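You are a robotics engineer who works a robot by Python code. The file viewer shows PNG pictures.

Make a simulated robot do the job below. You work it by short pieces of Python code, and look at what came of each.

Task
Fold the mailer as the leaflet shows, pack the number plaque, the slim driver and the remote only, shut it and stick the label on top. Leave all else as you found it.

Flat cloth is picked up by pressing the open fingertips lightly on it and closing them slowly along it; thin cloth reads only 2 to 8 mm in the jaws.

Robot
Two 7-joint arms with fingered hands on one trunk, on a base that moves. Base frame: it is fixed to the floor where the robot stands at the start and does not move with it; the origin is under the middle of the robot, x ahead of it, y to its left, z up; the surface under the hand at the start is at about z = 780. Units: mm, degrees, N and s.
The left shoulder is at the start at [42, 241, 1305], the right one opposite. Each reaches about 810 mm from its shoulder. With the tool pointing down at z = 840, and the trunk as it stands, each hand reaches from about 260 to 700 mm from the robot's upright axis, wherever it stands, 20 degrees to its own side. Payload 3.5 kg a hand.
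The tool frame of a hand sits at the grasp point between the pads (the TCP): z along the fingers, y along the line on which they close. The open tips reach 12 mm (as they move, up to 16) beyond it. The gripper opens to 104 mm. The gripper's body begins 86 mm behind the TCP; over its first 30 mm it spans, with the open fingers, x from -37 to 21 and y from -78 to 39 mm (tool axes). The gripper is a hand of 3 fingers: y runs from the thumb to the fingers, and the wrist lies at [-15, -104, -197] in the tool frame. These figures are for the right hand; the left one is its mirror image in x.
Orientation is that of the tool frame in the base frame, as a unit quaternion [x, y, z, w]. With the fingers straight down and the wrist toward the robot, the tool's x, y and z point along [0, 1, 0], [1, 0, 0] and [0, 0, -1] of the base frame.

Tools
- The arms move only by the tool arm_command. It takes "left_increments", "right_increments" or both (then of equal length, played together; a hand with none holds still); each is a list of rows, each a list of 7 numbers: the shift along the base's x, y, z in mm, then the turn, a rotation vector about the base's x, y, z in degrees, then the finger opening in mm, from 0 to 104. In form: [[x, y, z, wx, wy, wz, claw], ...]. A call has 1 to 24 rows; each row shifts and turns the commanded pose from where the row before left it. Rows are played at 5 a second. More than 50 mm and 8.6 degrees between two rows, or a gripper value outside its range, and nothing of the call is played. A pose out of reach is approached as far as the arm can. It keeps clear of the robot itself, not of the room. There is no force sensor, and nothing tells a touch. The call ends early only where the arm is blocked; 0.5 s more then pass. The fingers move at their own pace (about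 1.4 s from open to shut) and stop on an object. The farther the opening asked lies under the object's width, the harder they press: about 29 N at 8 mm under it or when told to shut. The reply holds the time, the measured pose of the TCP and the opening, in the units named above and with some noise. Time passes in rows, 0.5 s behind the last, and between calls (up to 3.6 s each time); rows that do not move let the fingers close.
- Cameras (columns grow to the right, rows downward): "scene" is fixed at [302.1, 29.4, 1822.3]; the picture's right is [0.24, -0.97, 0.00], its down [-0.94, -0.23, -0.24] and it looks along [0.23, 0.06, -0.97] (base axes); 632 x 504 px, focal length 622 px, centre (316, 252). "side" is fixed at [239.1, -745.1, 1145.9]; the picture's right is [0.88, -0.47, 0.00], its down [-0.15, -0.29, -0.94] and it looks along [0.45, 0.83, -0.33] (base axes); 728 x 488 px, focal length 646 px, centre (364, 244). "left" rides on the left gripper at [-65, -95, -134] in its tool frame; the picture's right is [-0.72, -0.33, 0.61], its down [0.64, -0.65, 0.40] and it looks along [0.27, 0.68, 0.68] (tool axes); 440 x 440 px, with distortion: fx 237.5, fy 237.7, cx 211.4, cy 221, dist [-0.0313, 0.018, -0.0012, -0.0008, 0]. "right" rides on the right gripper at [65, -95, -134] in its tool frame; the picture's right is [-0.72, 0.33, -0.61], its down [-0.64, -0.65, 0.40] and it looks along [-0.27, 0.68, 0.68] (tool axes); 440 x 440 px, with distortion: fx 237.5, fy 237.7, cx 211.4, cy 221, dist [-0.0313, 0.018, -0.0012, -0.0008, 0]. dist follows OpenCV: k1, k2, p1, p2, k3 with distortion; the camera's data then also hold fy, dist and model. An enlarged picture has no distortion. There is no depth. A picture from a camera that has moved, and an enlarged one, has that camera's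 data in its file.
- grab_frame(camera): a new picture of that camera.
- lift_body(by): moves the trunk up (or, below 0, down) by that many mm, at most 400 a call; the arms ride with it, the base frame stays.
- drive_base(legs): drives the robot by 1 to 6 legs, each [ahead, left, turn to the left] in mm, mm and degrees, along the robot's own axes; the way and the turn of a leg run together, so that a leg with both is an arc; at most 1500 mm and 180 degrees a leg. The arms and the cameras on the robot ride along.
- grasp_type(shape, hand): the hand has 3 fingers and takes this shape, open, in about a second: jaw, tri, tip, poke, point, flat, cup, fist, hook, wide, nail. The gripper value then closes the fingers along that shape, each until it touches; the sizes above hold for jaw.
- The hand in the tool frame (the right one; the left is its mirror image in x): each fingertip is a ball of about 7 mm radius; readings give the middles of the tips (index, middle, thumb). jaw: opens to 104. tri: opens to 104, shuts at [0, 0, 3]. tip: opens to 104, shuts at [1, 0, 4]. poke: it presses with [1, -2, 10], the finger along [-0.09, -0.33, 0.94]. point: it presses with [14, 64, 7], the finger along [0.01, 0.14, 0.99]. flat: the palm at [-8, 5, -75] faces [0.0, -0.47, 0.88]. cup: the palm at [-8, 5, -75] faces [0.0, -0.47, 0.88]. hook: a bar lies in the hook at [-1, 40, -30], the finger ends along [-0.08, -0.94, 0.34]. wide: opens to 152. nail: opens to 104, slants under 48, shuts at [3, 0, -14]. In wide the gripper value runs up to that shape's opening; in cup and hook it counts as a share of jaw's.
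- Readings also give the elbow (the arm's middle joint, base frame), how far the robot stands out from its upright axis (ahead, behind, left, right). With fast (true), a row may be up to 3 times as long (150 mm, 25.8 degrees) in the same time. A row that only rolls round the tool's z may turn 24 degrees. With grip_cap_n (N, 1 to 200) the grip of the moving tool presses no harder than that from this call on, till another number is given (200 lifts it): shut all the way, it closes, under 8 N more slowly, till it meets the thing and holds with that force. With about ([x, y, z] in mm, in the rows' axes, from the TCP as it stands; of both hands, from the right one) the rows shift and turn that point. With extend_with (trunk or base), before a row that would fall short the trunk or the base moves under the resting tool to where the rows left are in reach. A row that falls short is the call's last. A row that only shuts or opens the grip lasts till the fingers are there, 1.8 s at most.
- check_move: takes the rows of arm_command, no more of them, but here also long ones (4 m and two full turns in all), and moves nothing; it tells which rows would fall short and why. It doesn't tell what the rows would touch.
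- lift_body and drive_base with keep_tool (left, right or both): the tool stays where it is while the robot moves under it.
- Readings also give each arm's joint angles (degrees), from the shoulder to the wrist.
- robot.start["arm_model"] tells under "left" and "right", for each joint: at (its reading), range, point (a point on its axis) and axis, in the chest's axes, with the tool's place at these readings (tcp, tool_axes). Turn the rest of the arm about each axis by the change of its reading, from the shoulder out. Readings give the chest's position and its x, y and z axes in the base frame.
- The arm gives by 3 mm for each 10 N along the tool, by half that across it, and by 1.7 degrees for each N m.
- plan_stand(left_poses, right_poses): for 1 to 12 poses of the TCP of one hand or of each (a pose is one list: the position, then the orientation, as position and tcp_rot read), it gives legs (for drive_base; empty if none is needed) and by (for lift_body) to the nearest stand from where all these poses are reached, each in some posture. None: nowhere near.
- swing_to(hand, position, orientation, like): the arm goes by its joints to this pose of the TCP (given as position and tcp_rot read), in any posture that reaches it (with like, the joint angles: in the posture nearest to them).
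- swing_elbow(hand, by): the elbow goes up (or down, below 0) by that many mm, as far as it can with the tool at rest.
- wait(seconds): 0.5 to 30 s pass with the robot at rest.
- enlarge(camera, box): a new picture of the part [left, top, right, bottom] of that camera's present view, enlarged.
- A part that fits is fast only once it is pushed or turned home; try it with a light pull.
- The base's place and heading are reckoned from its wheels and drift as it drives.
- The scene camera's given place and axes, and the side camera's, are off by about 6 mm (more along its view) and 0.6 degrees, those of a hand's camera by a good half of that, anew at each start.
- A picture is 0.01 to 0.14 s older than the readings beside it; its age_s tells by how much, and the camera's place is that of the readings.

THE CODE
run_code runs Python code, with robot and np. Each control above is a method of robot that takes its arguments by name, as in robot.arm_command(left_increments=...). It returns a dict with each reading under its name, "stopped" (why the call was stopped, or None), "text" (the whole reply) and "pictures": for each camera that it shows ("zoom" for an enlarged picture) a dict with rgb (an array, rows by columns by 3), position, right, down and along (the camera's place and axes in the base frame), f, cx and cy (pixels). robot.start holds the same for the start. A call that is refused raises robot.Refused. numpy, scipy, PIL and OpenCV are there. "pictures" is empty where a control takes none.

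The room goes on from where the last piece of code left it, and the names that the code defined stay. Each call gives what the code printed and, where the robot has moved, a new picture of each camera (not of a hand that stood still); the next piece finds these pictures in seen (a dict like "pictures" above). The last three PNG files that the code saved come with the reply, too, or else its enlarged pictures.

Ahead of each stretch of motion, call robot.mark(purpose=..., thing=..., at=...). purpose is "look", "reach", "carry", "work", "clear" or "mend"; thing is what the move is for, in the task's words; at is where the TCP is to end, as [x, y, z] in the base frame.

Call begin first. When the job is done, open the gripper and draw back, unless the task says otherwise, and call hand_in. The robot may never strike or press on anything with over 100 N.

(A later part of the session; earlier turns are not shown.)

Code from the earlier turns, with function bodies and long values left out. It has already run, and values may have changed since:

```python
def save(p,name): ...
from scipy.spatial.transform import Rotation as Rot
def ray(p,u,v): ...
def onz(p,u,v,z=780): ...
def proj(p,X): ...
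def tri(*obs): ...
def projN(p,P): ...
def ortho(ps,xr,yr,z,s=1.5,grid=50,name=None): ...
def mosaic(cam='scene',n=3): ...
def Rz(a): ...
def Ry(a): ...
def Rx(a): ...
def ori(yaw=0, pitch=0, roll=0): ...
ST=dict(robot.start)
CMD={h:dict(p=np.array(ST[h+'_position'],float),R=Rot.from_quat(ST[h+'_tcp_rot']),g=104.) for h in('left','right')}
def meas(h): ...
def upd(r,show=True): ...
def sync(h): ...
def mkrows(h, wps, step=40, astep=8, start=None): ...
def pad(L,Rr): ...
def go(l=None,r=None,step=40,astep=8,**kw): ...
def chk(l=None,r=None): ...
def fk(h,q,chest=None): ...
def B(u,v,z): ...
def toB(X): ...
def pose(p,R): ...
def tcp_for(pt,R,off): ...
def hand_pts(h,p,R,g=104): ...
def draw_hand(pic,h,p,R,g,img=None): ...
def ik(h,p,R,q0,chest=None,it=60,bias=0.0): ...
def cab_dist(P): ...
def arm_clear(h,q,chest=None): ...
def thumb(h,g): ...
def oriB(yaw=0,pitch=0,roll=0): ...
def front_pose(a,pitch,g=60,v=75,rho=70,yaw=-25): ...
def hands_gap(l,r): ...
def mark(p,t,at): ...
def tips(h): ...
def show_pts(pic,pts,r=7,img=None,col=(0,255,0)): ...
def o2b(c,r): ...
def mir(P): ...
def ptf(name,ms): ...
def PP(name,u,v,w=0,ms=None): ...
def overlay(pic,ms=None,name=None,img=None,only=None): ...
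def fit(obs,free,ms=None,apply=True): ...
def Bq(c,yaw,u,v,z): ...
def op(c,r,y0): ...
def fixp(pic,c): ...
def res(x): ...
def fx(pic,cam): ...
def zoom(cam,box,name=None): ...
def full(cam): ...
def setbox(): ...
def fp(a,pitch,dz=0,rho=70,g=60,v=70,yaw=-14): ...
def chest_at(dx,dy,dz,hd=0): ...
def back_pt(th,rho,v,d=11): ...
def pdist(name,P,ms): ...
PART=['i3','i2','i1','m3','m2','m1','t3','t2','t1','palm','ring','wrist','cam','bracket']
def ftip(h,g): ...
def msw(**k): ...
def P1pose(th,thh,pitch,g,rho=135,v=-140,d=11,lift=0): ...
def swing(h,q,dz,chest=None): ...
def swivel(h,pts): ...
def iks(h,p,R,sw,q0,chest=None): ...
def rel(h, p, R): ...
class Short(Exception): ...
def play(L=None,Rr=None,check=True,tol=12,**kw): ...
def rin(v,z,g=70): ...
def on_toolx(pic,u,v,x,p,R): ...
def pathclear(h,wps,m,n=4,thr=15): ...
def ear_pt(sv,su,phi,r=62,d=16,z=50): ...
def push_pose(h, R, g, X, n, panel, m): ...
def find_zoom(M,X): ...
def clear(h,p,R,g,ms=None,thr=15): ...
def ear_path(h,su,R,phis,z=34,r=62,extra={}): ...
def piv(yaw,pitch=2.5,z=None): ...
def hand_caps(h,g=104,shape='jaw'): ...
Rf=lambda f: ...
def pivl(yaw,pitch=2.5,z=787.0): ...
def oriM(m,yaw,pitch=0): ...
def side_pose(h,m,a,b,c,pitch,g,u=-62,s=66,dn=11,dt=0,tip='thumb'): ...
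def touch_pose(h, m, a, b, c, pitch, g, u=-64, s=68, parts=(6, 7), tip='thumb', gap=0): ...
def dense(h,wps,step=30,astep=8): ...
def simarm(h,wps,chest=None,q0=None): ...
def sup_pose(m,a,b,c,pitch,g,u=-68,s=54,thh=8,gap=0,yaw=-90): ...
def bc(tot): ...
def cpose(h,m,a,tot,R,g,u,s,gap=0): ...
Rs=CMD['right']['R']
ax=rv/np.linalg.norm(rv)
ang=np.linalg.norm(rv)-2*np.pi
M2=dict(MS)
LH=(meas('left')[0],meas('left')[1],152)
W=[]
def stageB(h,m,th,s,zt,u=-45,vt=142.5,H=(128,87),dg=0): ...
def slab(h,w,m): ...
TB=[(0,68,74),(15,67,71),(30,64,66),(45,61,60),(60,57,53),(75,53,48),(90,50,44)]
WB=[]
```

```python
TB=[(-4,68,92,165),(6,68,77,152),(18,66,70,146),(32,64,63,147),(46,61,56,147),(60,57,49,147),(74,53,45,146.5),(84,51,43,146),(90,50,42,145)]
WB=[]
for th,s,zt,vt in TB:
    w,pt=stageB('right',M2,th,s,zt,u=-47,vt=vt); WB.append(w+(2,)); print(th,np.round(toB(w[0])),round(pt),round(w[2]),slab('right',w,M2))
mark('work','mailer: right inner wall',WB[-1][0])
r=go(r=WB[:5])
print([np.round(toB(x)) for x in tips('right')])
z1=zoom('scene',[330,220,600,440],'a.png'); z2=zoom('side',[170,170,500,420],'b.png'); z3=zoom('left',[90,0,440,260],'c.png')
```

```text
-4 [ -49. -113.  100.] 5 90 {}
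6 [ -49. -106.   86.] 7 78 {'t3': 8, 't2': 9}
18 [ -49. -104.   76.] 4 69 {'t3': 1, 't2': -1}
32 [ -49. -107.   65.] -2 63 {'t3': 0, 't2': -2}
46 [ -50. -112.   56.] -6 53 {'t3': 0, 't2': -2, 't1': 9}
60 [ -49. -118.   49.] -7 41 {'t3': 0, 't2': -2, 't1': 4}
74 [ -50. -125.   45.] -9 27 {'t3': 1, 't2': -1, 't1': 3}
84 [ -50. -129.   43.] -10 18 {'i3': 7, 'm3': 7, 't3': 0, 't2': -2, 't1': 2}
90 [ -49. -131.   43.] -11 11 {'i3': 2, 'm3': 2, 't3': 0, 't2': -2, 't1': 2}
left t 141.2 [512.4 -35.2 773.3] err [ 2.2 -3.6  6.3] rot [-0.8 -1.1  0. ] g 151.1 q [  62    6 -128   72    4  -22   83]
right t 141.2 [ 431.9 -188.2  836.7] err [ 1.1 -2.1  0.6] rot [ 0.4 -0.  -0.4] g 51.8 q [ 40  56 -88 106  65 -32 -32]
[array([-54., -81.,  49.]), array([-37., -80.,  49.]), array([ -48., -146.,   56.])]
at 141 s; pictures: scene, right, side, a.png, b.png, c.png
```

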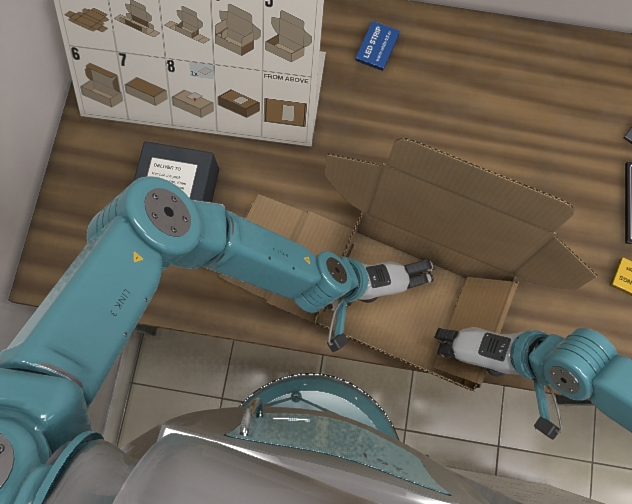

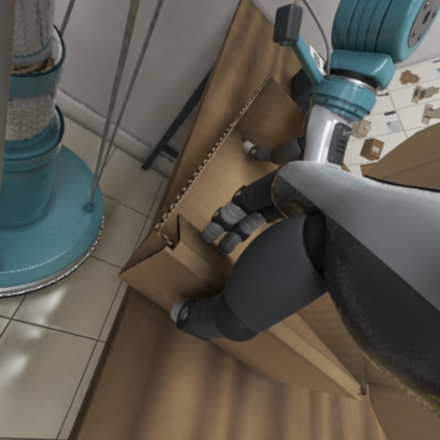

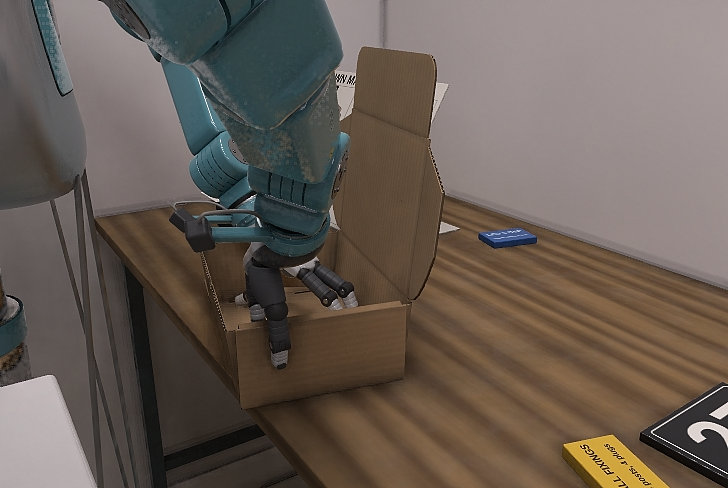

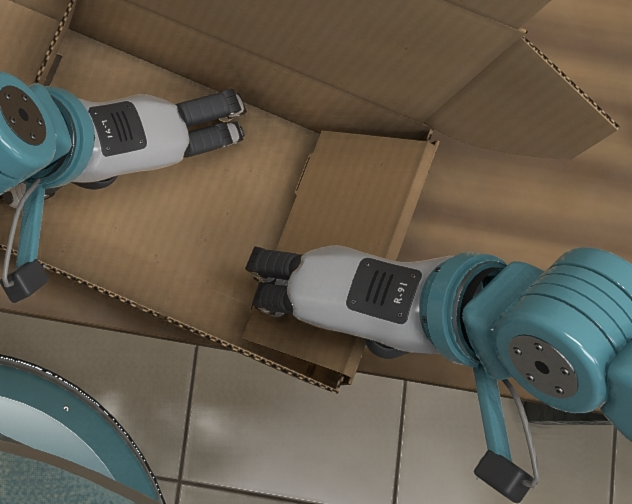

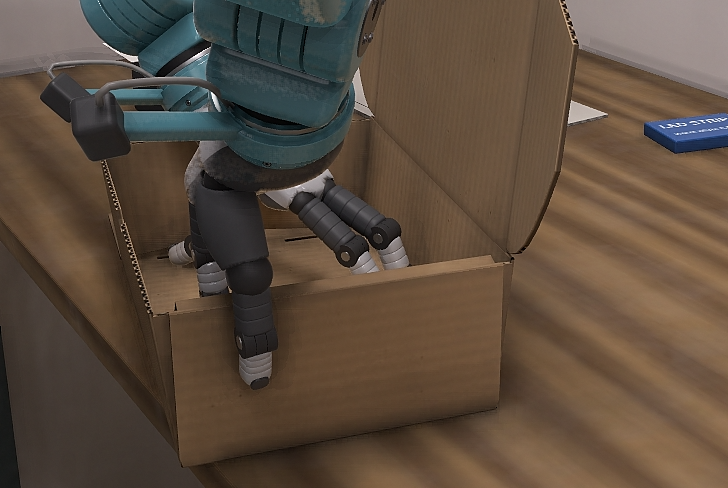

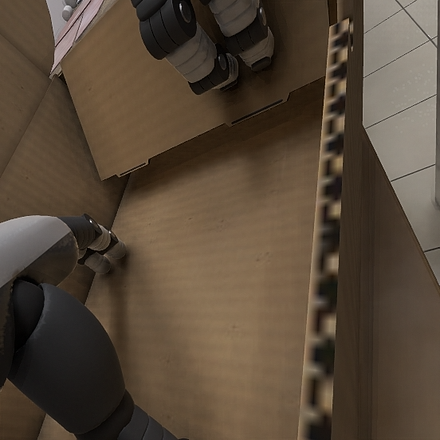

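```python
r=go(r=WB[5:8])
print([np.round(toB(x)) for x in tips('right')])
z1=zoom('scene',[400,250,560,420],'a.png'); z2=zoom('side',[170,170,500,420],'b.png'); z3=zoom('left',[170,0,400,130],'c.png')
```

```text
left t 142.9 [512.4 -35.1 773.2] err [ 2.2 -3.5  6.2] rot [-0.8 -1.   0. ] g 151.1 q [  62    6 -128   72    4  -22   83]
right t 142.9 [ 428.6 -203.3  822.7] err [ 0.4 -0.9 -0.8] rot [ 0.2 -0.3 -0.3] g 37.0 q [ 40  55 -88 105  60 -35 -28]
[array([ -55., -104.,   35.]), array([ -38., -103.,   34.]), array([ -49., -150.,   44.])]
at 144 s; pictures: scene, right, side, a.png, b.png, c.png
```

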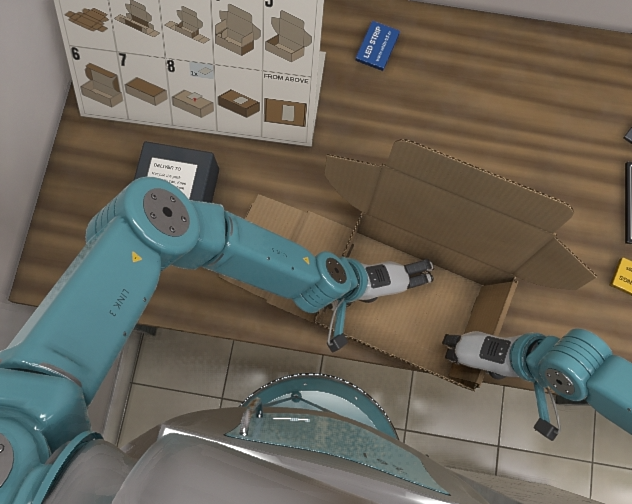

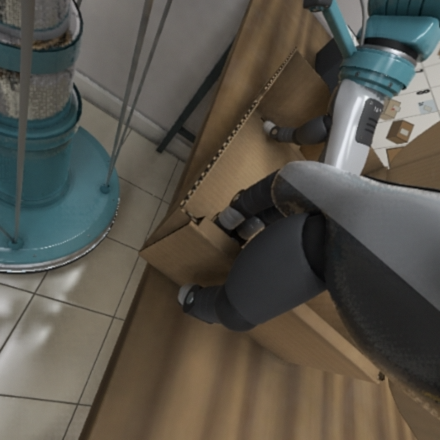

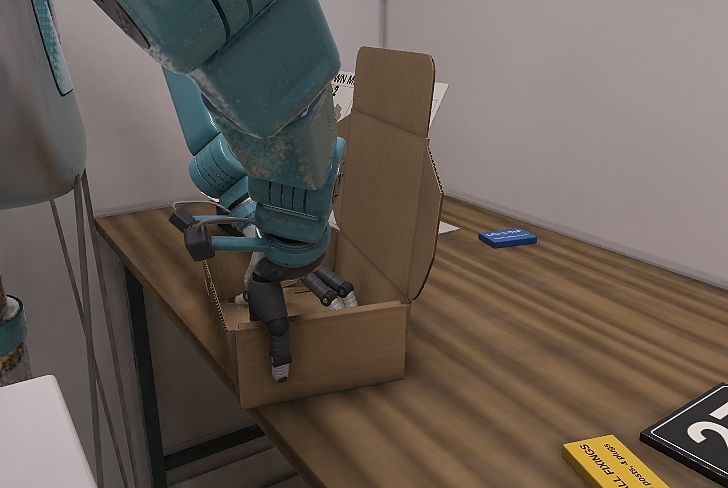

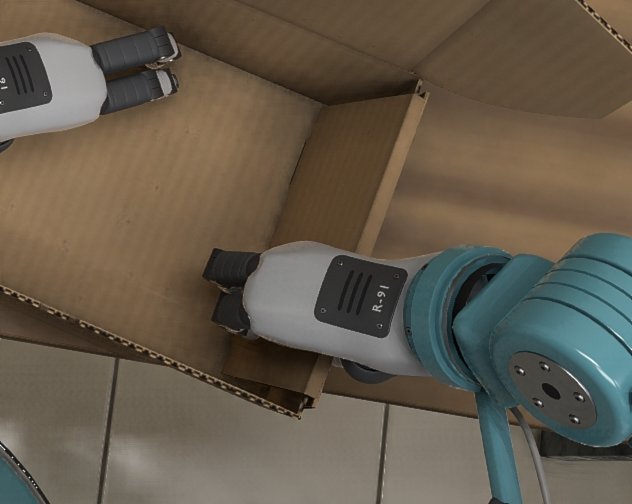

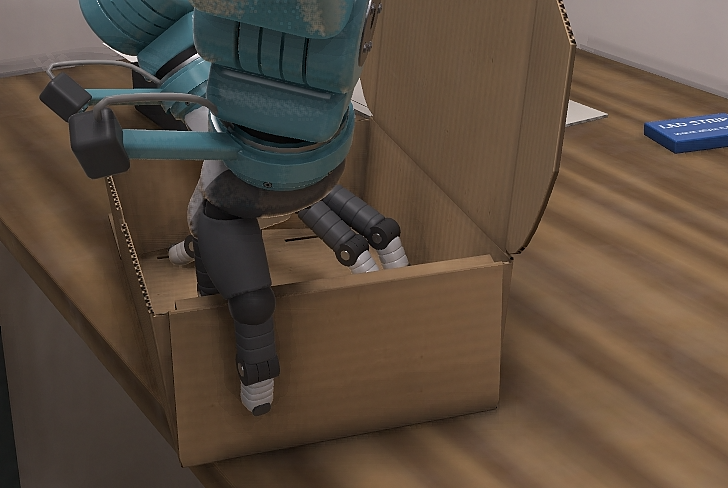

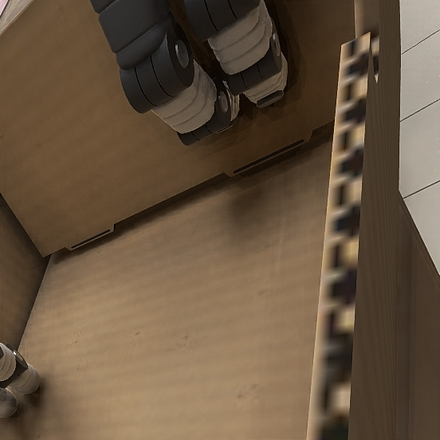

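```python
z1=zoom('left',[190,45,270,100],'a.png'); z2=zoom('left',[275,15,360,70],'b.png'); z3=zoom('right',[130,170,290,340],'c.png')
print(ST['right_gripper_width'],ST['text'][:1500])
```

```text
37.0 t: 142.9
left_position: [512.4, -35.1, 773.2]
left_tcp_rot: [0.959, 0.282, 0.006, 0.009]
left_gripper_width: 151.1
left_shape: wide
left_fingertips: [[-5.7, 82.3, -14.2], [11.0, 83.1, -14.3], [-0.1, -84.1, -16.2]]
left_joint angles: [61.5, 6.3, -128.4, 72.4, 4.2, -21.8, 82.8]
left_elbow: [432.5, 253.5, 1176.9]
right_position: [428.6, -203.3, 822.7]
right_tcp_rot: [0.083, 0.993, -0.086, -0.005]
right_gripper_width: 37.0
right_shape: wide
right_fingertips: [[5.9, 26.6, 3.6], [-11.0, 27.8, 4.3], [0.2, -19.9, 2.3]]
right_joint angles: [39.9, 54.7, -88.5, 105.1, 59.9, -35.4, -28.0]
right_elbow: [305.3, -471.1, 1186.7]
right joints allow a turn about the tool's z of: [170.0, -200.0]
trunk travel left (down, up): [-441.0, 313.0]
robot x, y, heading: [152.6, -1.9, 0.0]
stands out: [432.0, 240.0, 327.0, 535.0]
chest position: [163.2, 0.6, 1346.4]
chest axes: [[0.9991, 0.0004, -0.0419], [-0.0004, 1.0, -0.0006], [0.0419, 0.0006, 0.9991]]
at 146 s; pictures: a.png, b.png, c.png
```

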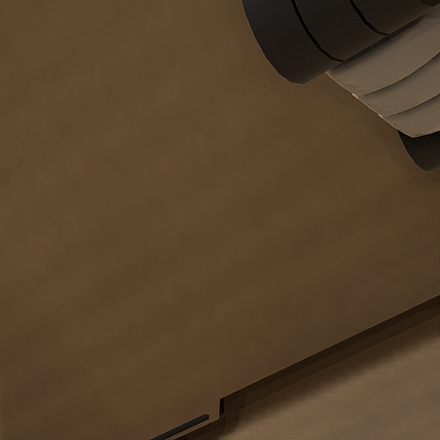

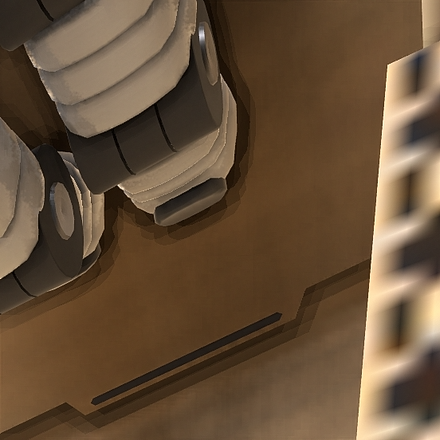

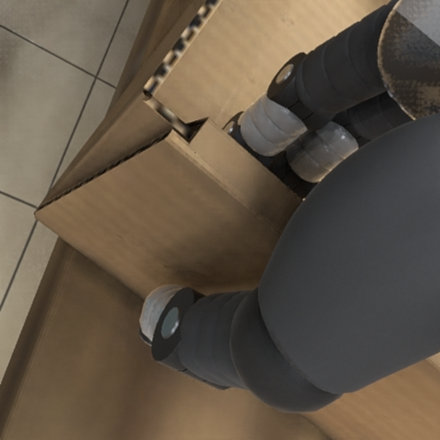

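```python
m=msw(sideR=90,stripR=65,innerR=97,back=86)
z1=zoom('scene',[440,260,550,400]); z2=zoom('side',[215,285,425,415]); z3=zoom('left',[170,0,400,130])
overlay(z1,m,'a.png',only=['base','sideR','stripR','innerR','front','back']); overlay(z2,m,'b.png',only=['base','sideR','stripR','innerR','front','back'])
z4=zoom('side',[220,305,300,345],'c.png')
```

```text
at 149 s; pictures: a.png, b.png, c.png
```

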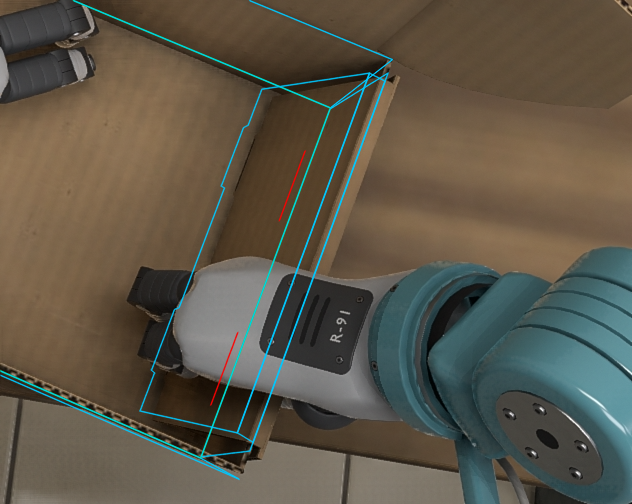

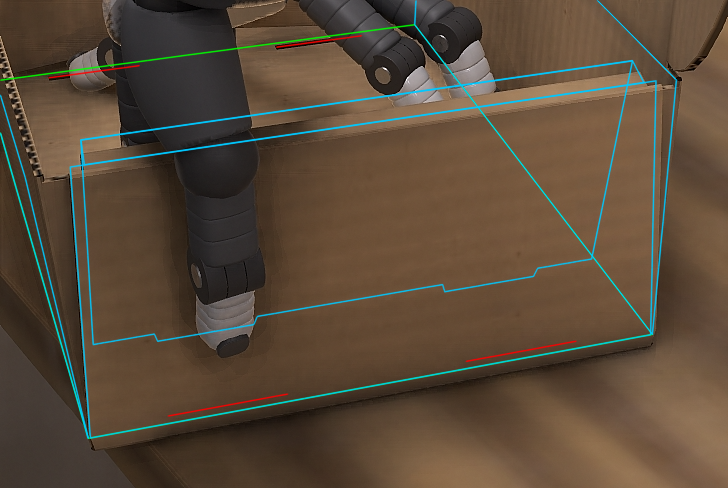

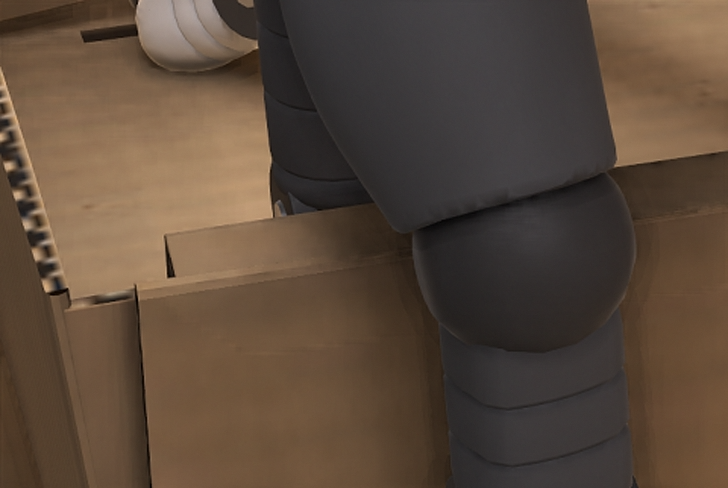

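```python
za=zoom('left',[180,55,250,115],'a.png'); zb=zoom('scene',[465,280,505,325],'b.png')
print(za['rgb'].shape, zb['rgb'].shape)
```

```text
(440, 440, 3) (504, 632, 3)
at 151 s; pictures: a.png, b.png
```

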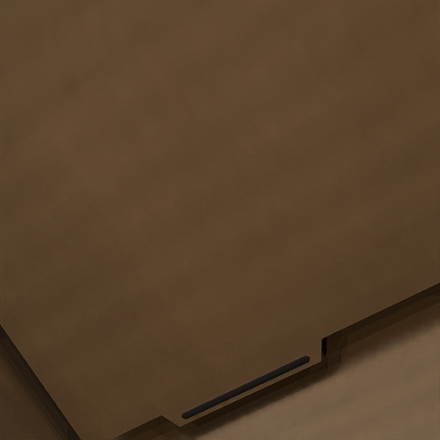

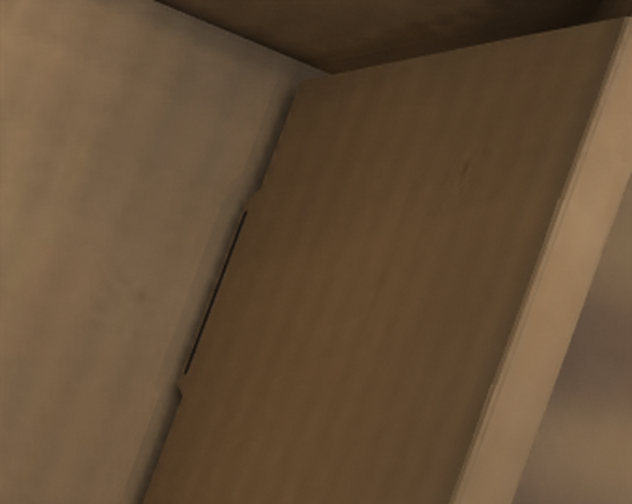

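```python
for a,b in [((183,416),(246,211)),((309,358),(186,374))]:
    X=tri((za,*a),(zb,*b)); print(X); X=X[0] if isinstance(X,tuple) else X; print(np.round(toB(X),1), np.round(toB(onz(zb,*b,785)),1), np.round(toB(onz(za,*a,785)),1))
print(toB(onz(zb,298,84,787)))
print(clear('right',meas('right')[0],meas('right')[1],37,msw(sideR=89,stripR=75,innerR=90)))
```

```text
(array([ 538.7, -195.3,  788.6]), [0.0, 0.0])
[  58.4 -104.     8.6] [  59.3 -104.6    5. ] [  63.4 -109.6    5. ]
(array([ 512.4, -191.2,  788.3]), [0.1, 0.1])
[  31.8 -104.2    8.3] [  32.5 -104.8    5. ] [  35.7 -109.3    5. ]
[  80.2 -104.9    7. ]
innerR/i3-_8 innerR/m3-_8 sideR/t1-5 innerR/m2-5 innerR/i2-5 earFR/t1-6 stripR/t1-6
at 151 s; pictures: none, as the robot has not moved
```

```python
r=go(r=[(None,None,0)])
print([np.round(toB(x)) for x in tips('right')],ST['right_fingertips'])
z3=zoom('left',[170,0,400,130],'c.png')
```

```text
left t 158.5 [512.3 -35.3 773.3] err [ 2.1 -3.7  6.3] rot [-0.8 -1.   0. ] g 151.1 q [  62    6 -128   72    4  -22   83]
right t 158.5 [ 428.7 -203.4  822.6] err [ 0.5 -1.  -0.9] rot [ 0.2 -0.3 -0.3] g 31.4 q [ 40  55 -88 105  60 -35 -28]
[array([ -54., -107.,   34.]), array([ -38., -106.,   34.]), array([ -50., -146.,   45.])] [[5.3, 23.6, 4.1], [-10.6, 24.4, 4.4], [0.7, -16.3, 0.3]]
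at 159 s; pictures: scene, right, side, c.png
```

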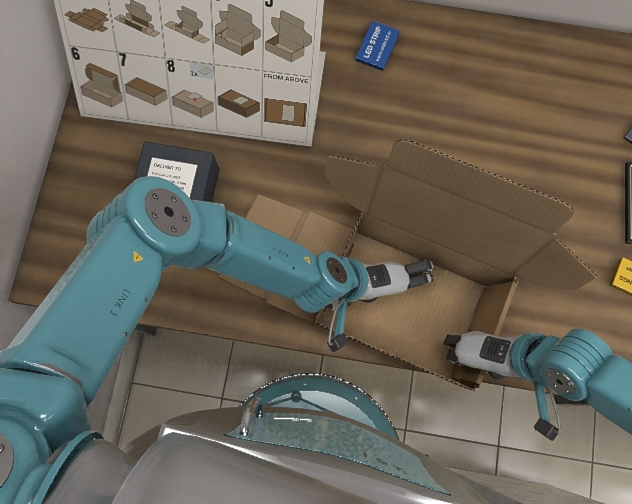

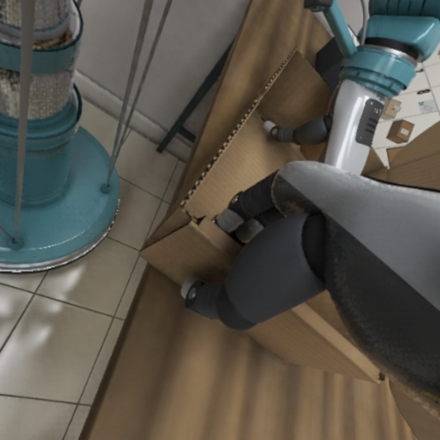

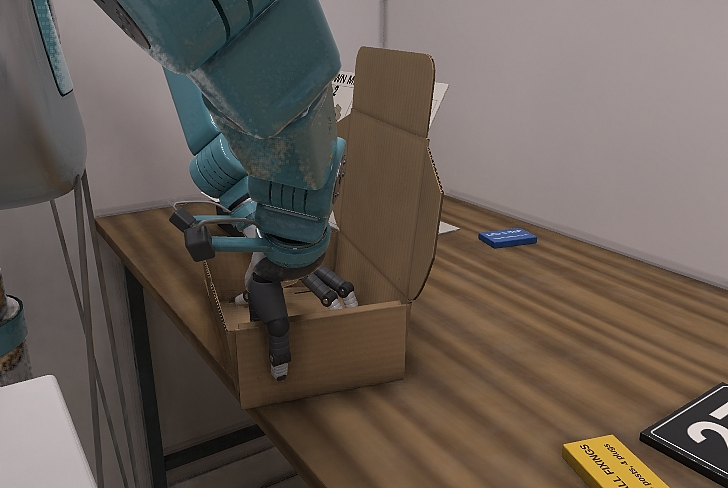

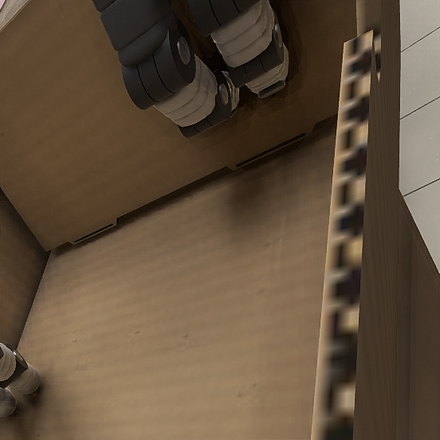

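```python
p0,R0_=CMD['right']['p'].copy(),CMD['right']['R']
vv=Rz(M2['yaw']).apply([0,1,0]); uu=Rz(M2['yaw']).apply([1,0,0])
r=go(r=[(p0-5*vv,oriB(90,-7),0,3)])
print([np.round(toB(x)) for x in tips('right')],ST['right_fingertips'])
z3=zoom('left',[170,0,400,130],'c.png'); z1=zoom('scene',[440,260,550,400],'a.png')
```

```text
left t 161.9 [512.3 -35.5 773.6] err [ 2.1 -3.9  6.6] rot [-0.9 -1.1 -0.1] g 150.6 q [  61    6 -128   72    4  -22   83]
right t 161.9 [ 428.2 -206.9  822.1] err [ 0.8  0.4 -1.4] rot [-0.2 -0.3 -0.3] g 28.4 q [ 40  56 -89 104  65 -31 -34]
[array([ -54., -110.,   35.]), array([ -38., -110.,   35.]), array([ -50., -146.,   42.])] [[5.3, 23.6, 4.1], [-10.6, 24.4, 4.4], [1.1, -12.9, 1.5]]
at 162 s; pictures: scene, right, side, c.png, a.png
```

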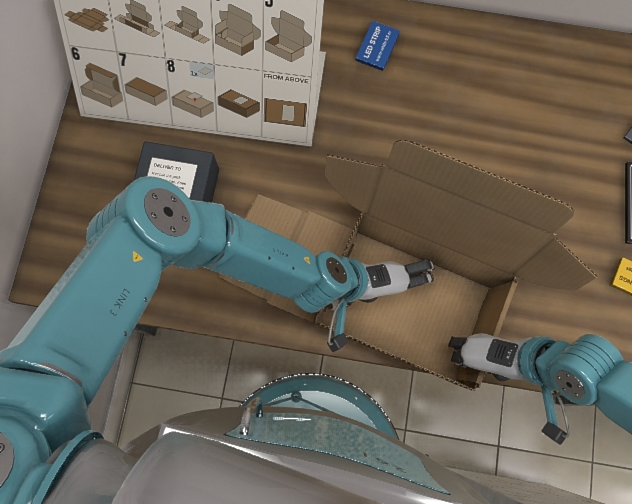

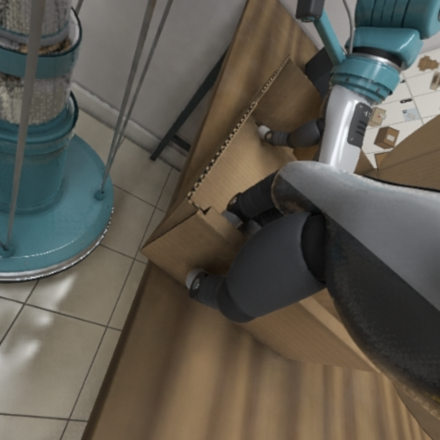

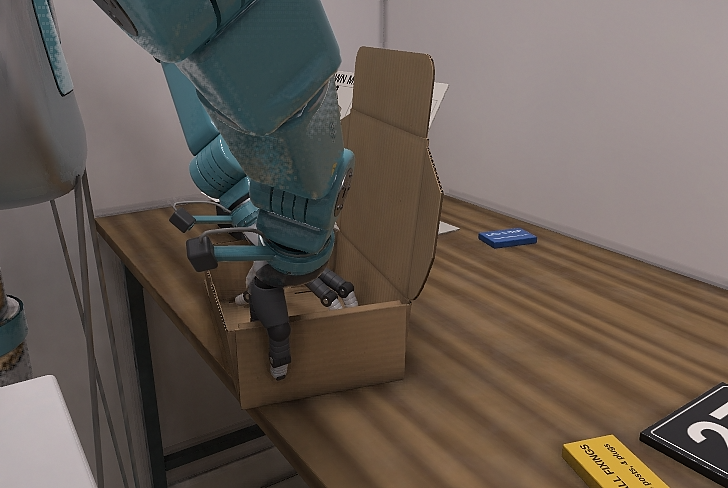

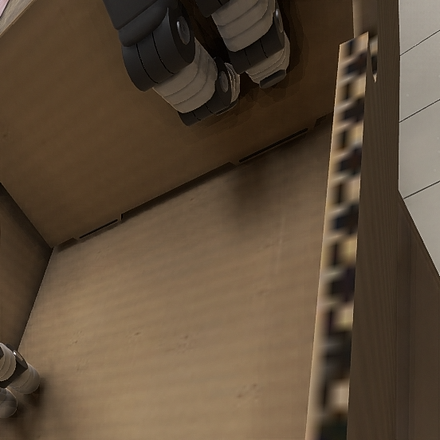

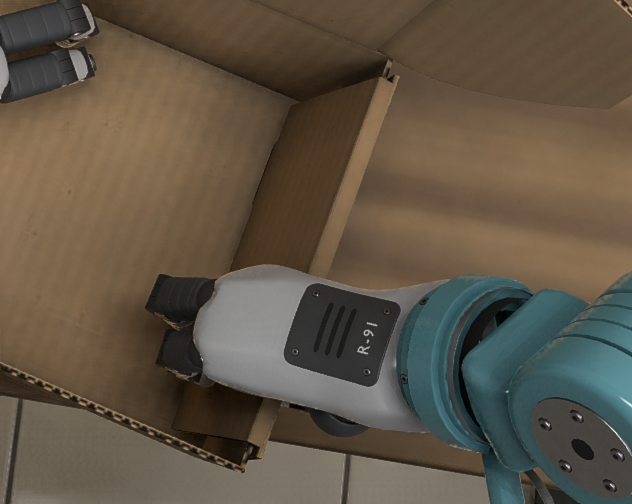

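```python
r=go(r=[(p0-12*vv,oriB(90,-7),0,4)])
print([np.round(toB(x)) for x in tips('right')],ST['right_fingertips'])
z3=zoom('left',[170,0,400,130],'c.png'); z1=zoom('scene',[440,260,550,400],'a.png')
```

```text
left t 163.9 [511.9 -36.  774.5] err [ 1.7 -4.4  7.5] rot [-0.8 -0.7  0.1] g 151.2 q [  62    6 -129   72    5  -22   83]
right t 163.9 [ 428.3 -212.4  822.8] err [ 2.   1.8 -0.7] rot [ 0.5 -0.3 -0. ] g 16.8 q [ 40  57 -89 104  68 -30 -36]
[array([ -53., -121.,   36.]), array([ -36., -120.,   36.]), array([ -47., -144.,   44.])] [[5.1, 17.8, 4.7], [-11.9, 19.5, 4.4], [-0.6, -5.7, -0.6]]
at 164 s; pictures: scene, right, side, c.png, a.png
```

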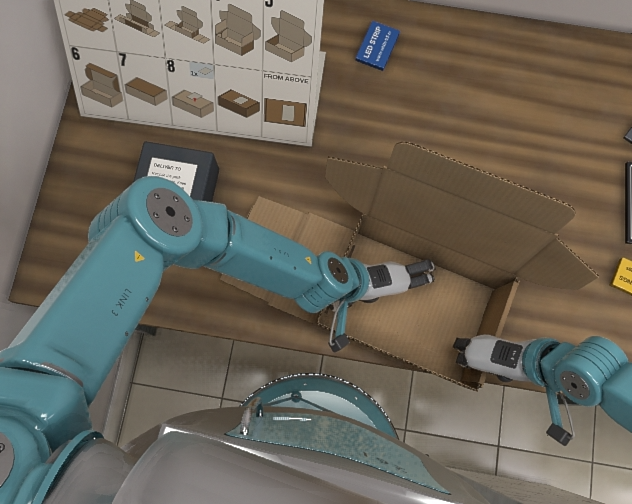

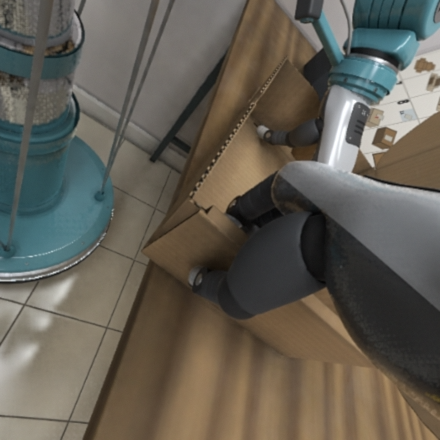

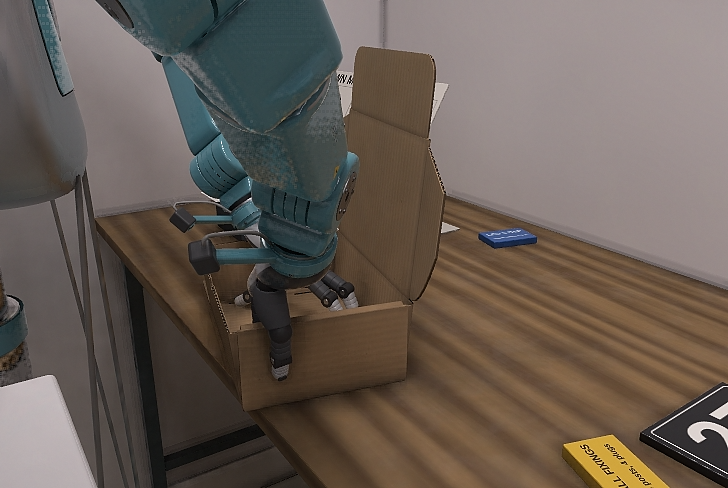

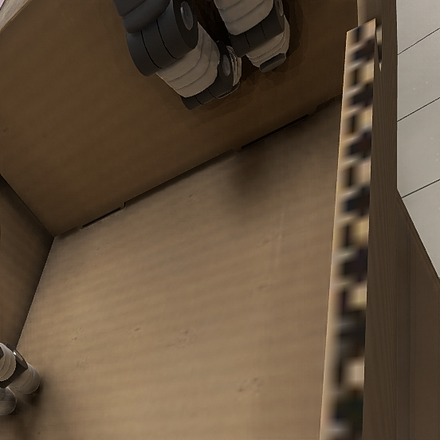

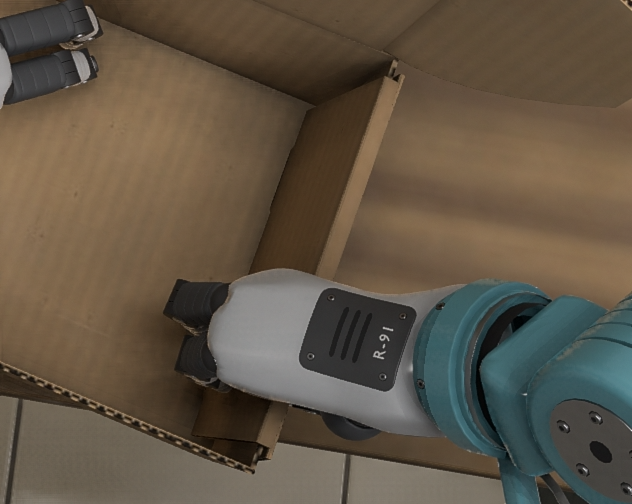

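```python
za=zoom('left',[190,55,255,115],'a.png'); zb=zoom('scene',[470,272,525,325],'b.png'); zc=zoom('left',[280,25,360,85],'c.png')
```

```text
at 164 s; pictures: a.png, b.png, c.png
```

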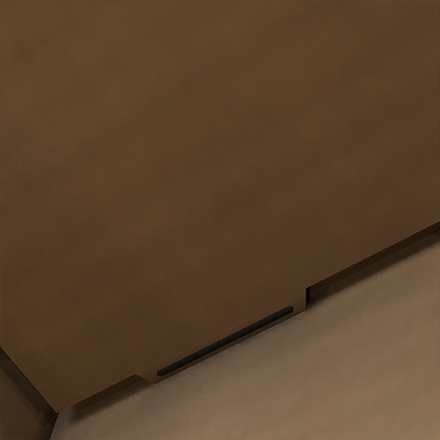

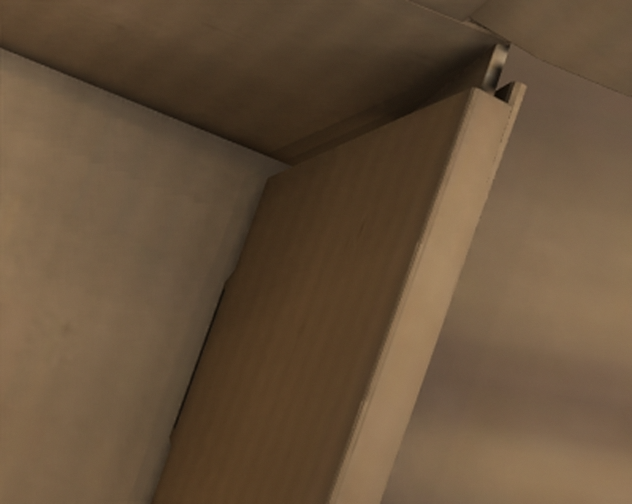

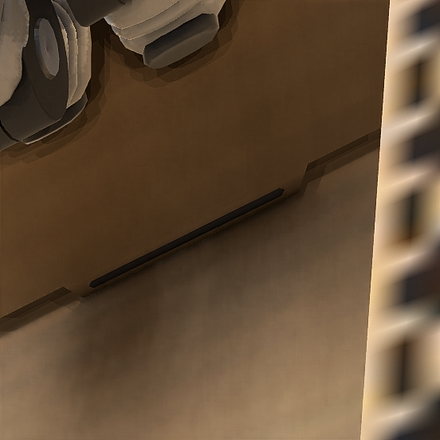

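```python
z2=zoom('side',[215,285,425,415],'a.png'); z1=zoom('scene',[300,200,560,400],'b.png')
for uv in [(226,283),(172,434)]: print(np.round(toB(onz(zb,*uv,785)),1))
for uv in [(158,373),(292,308)]: print(np.round(toB(onz(za,*uv,785)),1))
for uv in [(92,285),(282,192)]: print(np.round(toB(onz(zc,*uv,785)),1))
print('top inner',np.round(toB(onz(zb,473,89,870)),1),'top outer',np.round(toB(onz(zb,526,84,868)),1))
```

```text
[  60.9 -120.7    5. ]
[  31.8 -121.1    5. ]
[  60.2 -122.6    5. ]
[  33.1 -122.7    5. ]
[ -32.8 -123.4    5. ]
[ -59.6 -123.6    5. ]
top inner [  85.2 -130.5   90. ] top outer [  90.1 -138.6   88. ]
at 164 s; pictures: a.png, b.png
```

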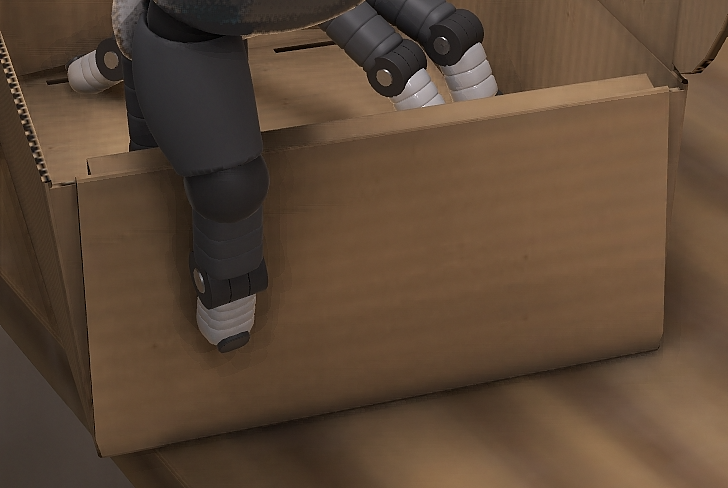

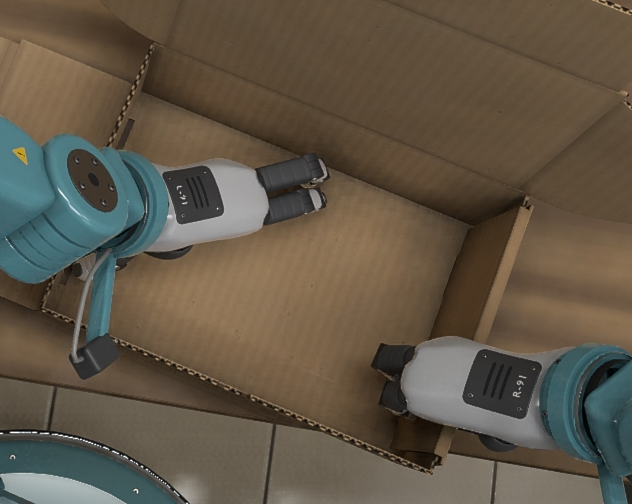

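```python
pl=CMD['left']['p'].copy()
r=go(l=[(pl+[0,0,-6],None,152,2)],r=[(None,None,0,2),(p0-17*vv+[0,0,1],oriB(90,-3),0,4)])
print([np.round(toB(x)) for x in tips('right')],ST['right_fingertips'])
za=zoom('left',[190,55,255,115],'a.png'); zb=zoom('scene',[470,272,525,325],'b.png'); zc=zoom('left',[280,25,360,85],'c.png')
```

```text
left t 165.5 [511.8 -37.8 772.7] err [ 1.6 -6.2 11.7] rot [-1.1 -1.   0.3] g 151.2 q [  60    7 -126   72    6  -22   79]
right t 165.5 [ 426.4 -215.1  821.7] err [ 0.9  4.  -2.8] rot [ 0.6 -0.3 -0. ] g 16.2 q [ 41  59 -92 102  79 -24 -48]
Traceback (most recent call last):
  File "code117", line 2, in <module>
    r=go(l=[(pl+[0,0,-6],None,152,2)],r=[(None,None,0,2),(p0-17*vv+[0,0,1],oriB(90,-3),0,4)])
  File "code10", line 53, in go
    return play(mkrows('left',l,step,astep) if l else None,mkrows('right',r,step,astep) if r else None,**kw)
  File "code40", line 25, in play
    if bad or r.get('stopped'): raise Short(str(bad)+r['text'][:400])
                                ^^^^^^^^^^^^^^^^^^^^^^^^^^^^^^^^^^^^^
Short: ['left']t: 165.5
left_position: [511.8, -37.8, 772.7]
left_tcp_rot: [0.959, 0.284, 0.006, 0.012]
left_gripper_width: 151.2
left_shape: wide
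left_fingertips: [[-5.7, 82.3, -14.2], [10.5, 83.4, -13.3], [0.2, -84.3, -16.6]]
left_joint angles: [59.8, 6.8, -125.6, 71.8, 5.8, -22.0, 78.6]
left_elbow: [429.6, 252.3, 1165.4]
right_position: [426.4, -215.1, 821.7]
right_tcp_rot: [0.081, 0.996, -0.021, 0.0]
right_g
at 165 s; pictures: scene, right, side
```

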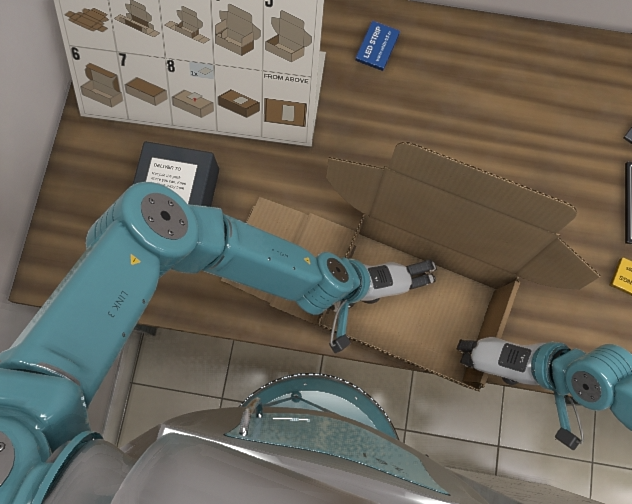

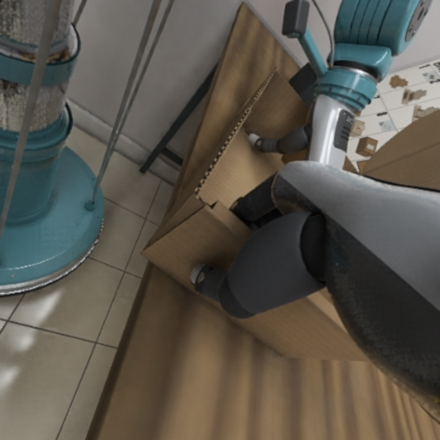

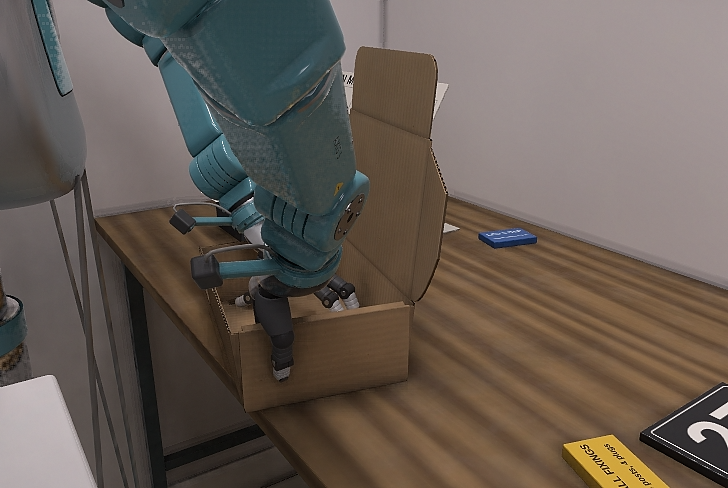

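```python
print([np.round(toB(x)) for x in tips('right')],ST['right_fingertips'])
za=zoom('left',[190,55,255,115],'a.png'); zb=zoom('scene',[470,272,525,325],'b.png'); zc=zoom('left',[280,25,360,85],'c.png')
```

```text
[array([ -53., -124.,   36.]), array([ -38., -122.,   37.]), array([ -49., -146.,   41.])] [[3.5, 17.9, 4.5], [-10.8, 19.4, 4.2], [-0.3, -4.0, 0.5]]
at 165 s; pictures: a.png, b.png, c.png
```

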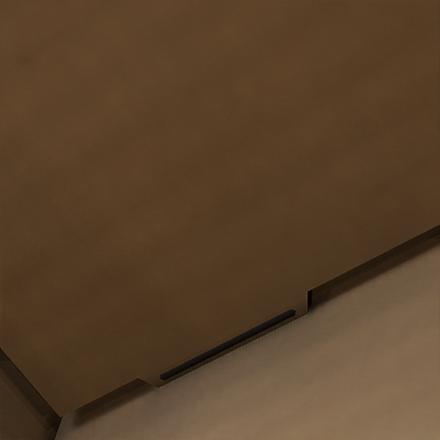

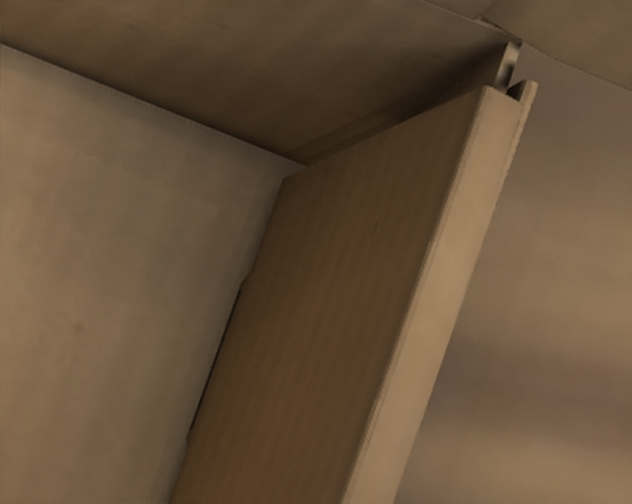

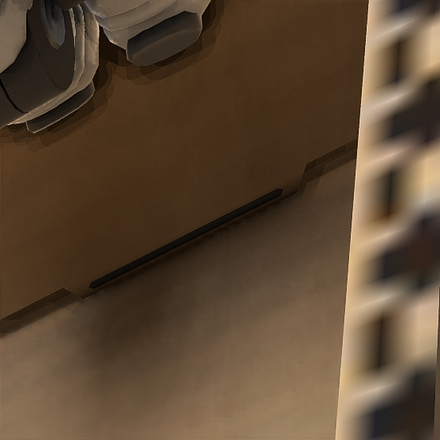

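```python
zd=zoom('scene',[330,205,385,265],'a.png'); ze=zoom('scene',[445,345,500,400],'b.png'); zf=zoom('left',[90,320,300,440],'c.png')
for uv,z in [((283,178),786),((306,165),783.3),((241,285),785),((188,437),785),((484,86),871),((537,82),868),((520,43),868),((508,42),868)]: print(uv,np.round(toB(onz(zb,*uv,z)),1))
```

```text
(283, 178) [  82.5 -123.4    6. ]
(306, 165) [  87.1 -126.9    3.3]
(241, 285) [  61.6 -123.3    5. ]
(188, 437) [  32.4 -123.8    5. ]
(484, 86) [  86.1 -131.7   91. ]
(537, 82) [  91.1 -140.2   88. ]
(520, 43) [  96.2 -135.5   88. ]
(508, 42) [  95.6 -133.6   88. ]
at 165 s; pictures: a.png, b.png, c.png
```

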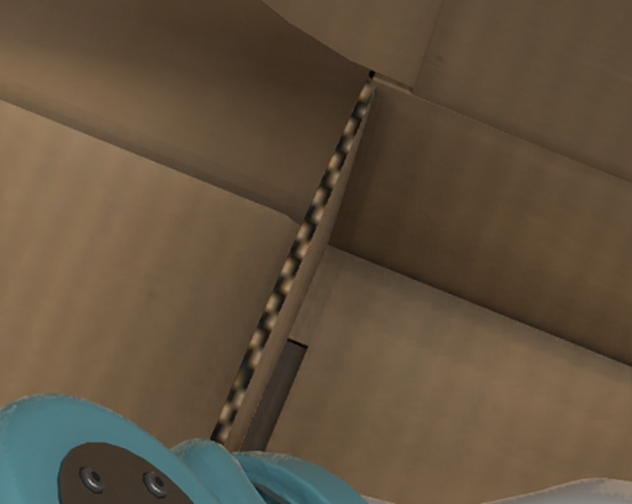

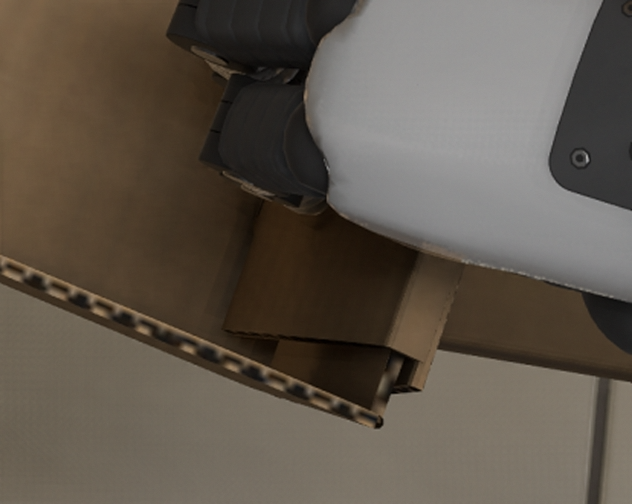

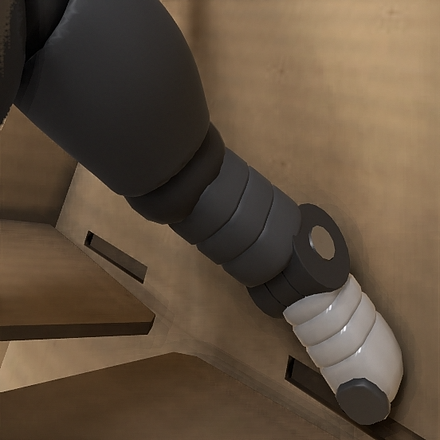

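```python
for uv,z in [((307,347),783.3),((266,452),783.3),((288,340),783.3),((374,85),868),((363,82),868),((228,447),868),((213,440),868),((330,246),783.3)]: print('L',uv,np.round(toB(onz(zd,*uv,z)),1))
for uv,z in [((224,329),786.5),((275,362),784),((386,347),871),((425,365),870),((420,390),868),((377,405),868),((388,410),868)]: print('R',uv,np.round(toB(onz(ze,*uv,z)),1))
for uv in [(87,232),(84,249),(147,266),(144,286),(291,356),(285,378)]: print('slot',np.round(toB(onz(zf,*uv,783.3)),1))
```

```text
L (307, 347) [ 61.6 119.9   3.3]
L (266, 452) [ 37.9 119.    3.3]
L (288, 340) [ 61.5 124.    3.3]
L (374, 85) [ 92.2 124.9  88. ]
L (363, 82) [ 91.9 127.   88. ]
L (228, 447) [ 15.6 122.8  88. ]
L (213, 440) [ 15.8 126.   88. ]
L (330, 246) [ 83.4 123.8   3.3]
R (224, 329) [ -79.3 -126.3    6.5]
R (275, 362) [ -80.7 -137.1    4. ]
R (386, 347) [ -82.1 -134.7   91. ]
R (425, 365) [ -82.2 -141.8   90. ]
R (420, 390) [ -86.  -142.8   88. ]
R (377, 405) [ -91.1 -137.2   88. ]
R (388, 410) [ -91.1 -139.1   88. ]
slot [ 63.  121.7   3.3]
slot [ 61.4 126.8   3.3]
slot [ 26.7 120.3   3.3]
slot [ 25.4 125.4   3.3]
slot [-30.7 119.6   3.3]
slot [-30.2 124.2   3.3]
at 165 s; pictures: none, as the robot has not moved
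```

```python
zg=zoom('right',[170,170,250,250],'a.png'); zh=zoom('side',[225,315,265,345],'b.png'); zi=zoom('side',[385,288,425,318],'c.png')
```

```text
at 165 s; pictures: a.png, b.png, c.png
```

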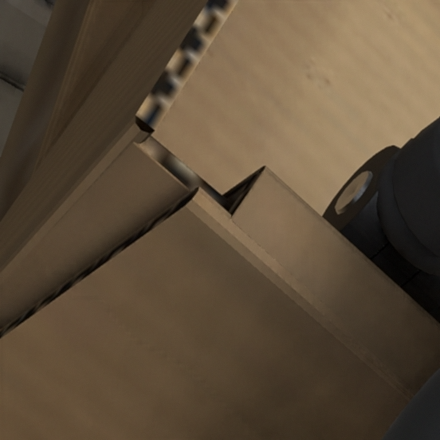

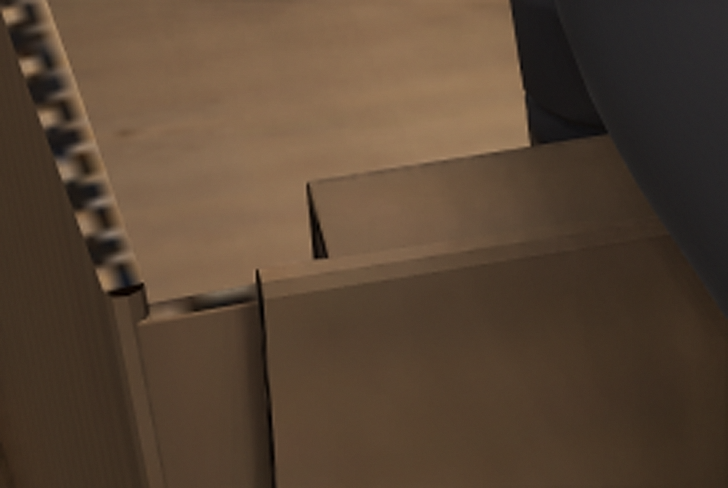

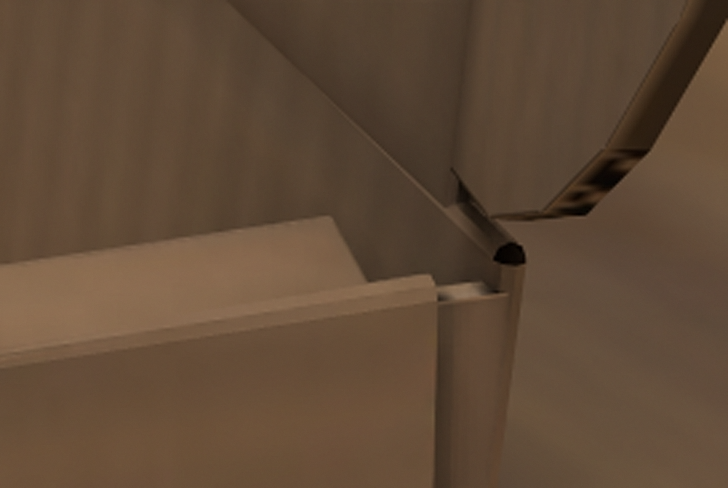

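```python
zf=zoom('left',[120,375,175,430],'a.png'); zg=zoom('side',[285,265,335,298],'b.png')
# left tab, lying flat
X=PP('innerL',-46,313,0); print(proj(full('scene'),X)); X=PP('innerL',46,313,0); uv=proj(full('scene'),X); print(uv)
zh=zoom('scene',[int(uv[0])-25,int(uv[1])-20,int(uv[0])+25,int(uv[1])+20],'c.png')
```

```text
[228.3 258.4]
[251.  211.4]
at 165 s; pictures: a.png, b.png, c.png
```

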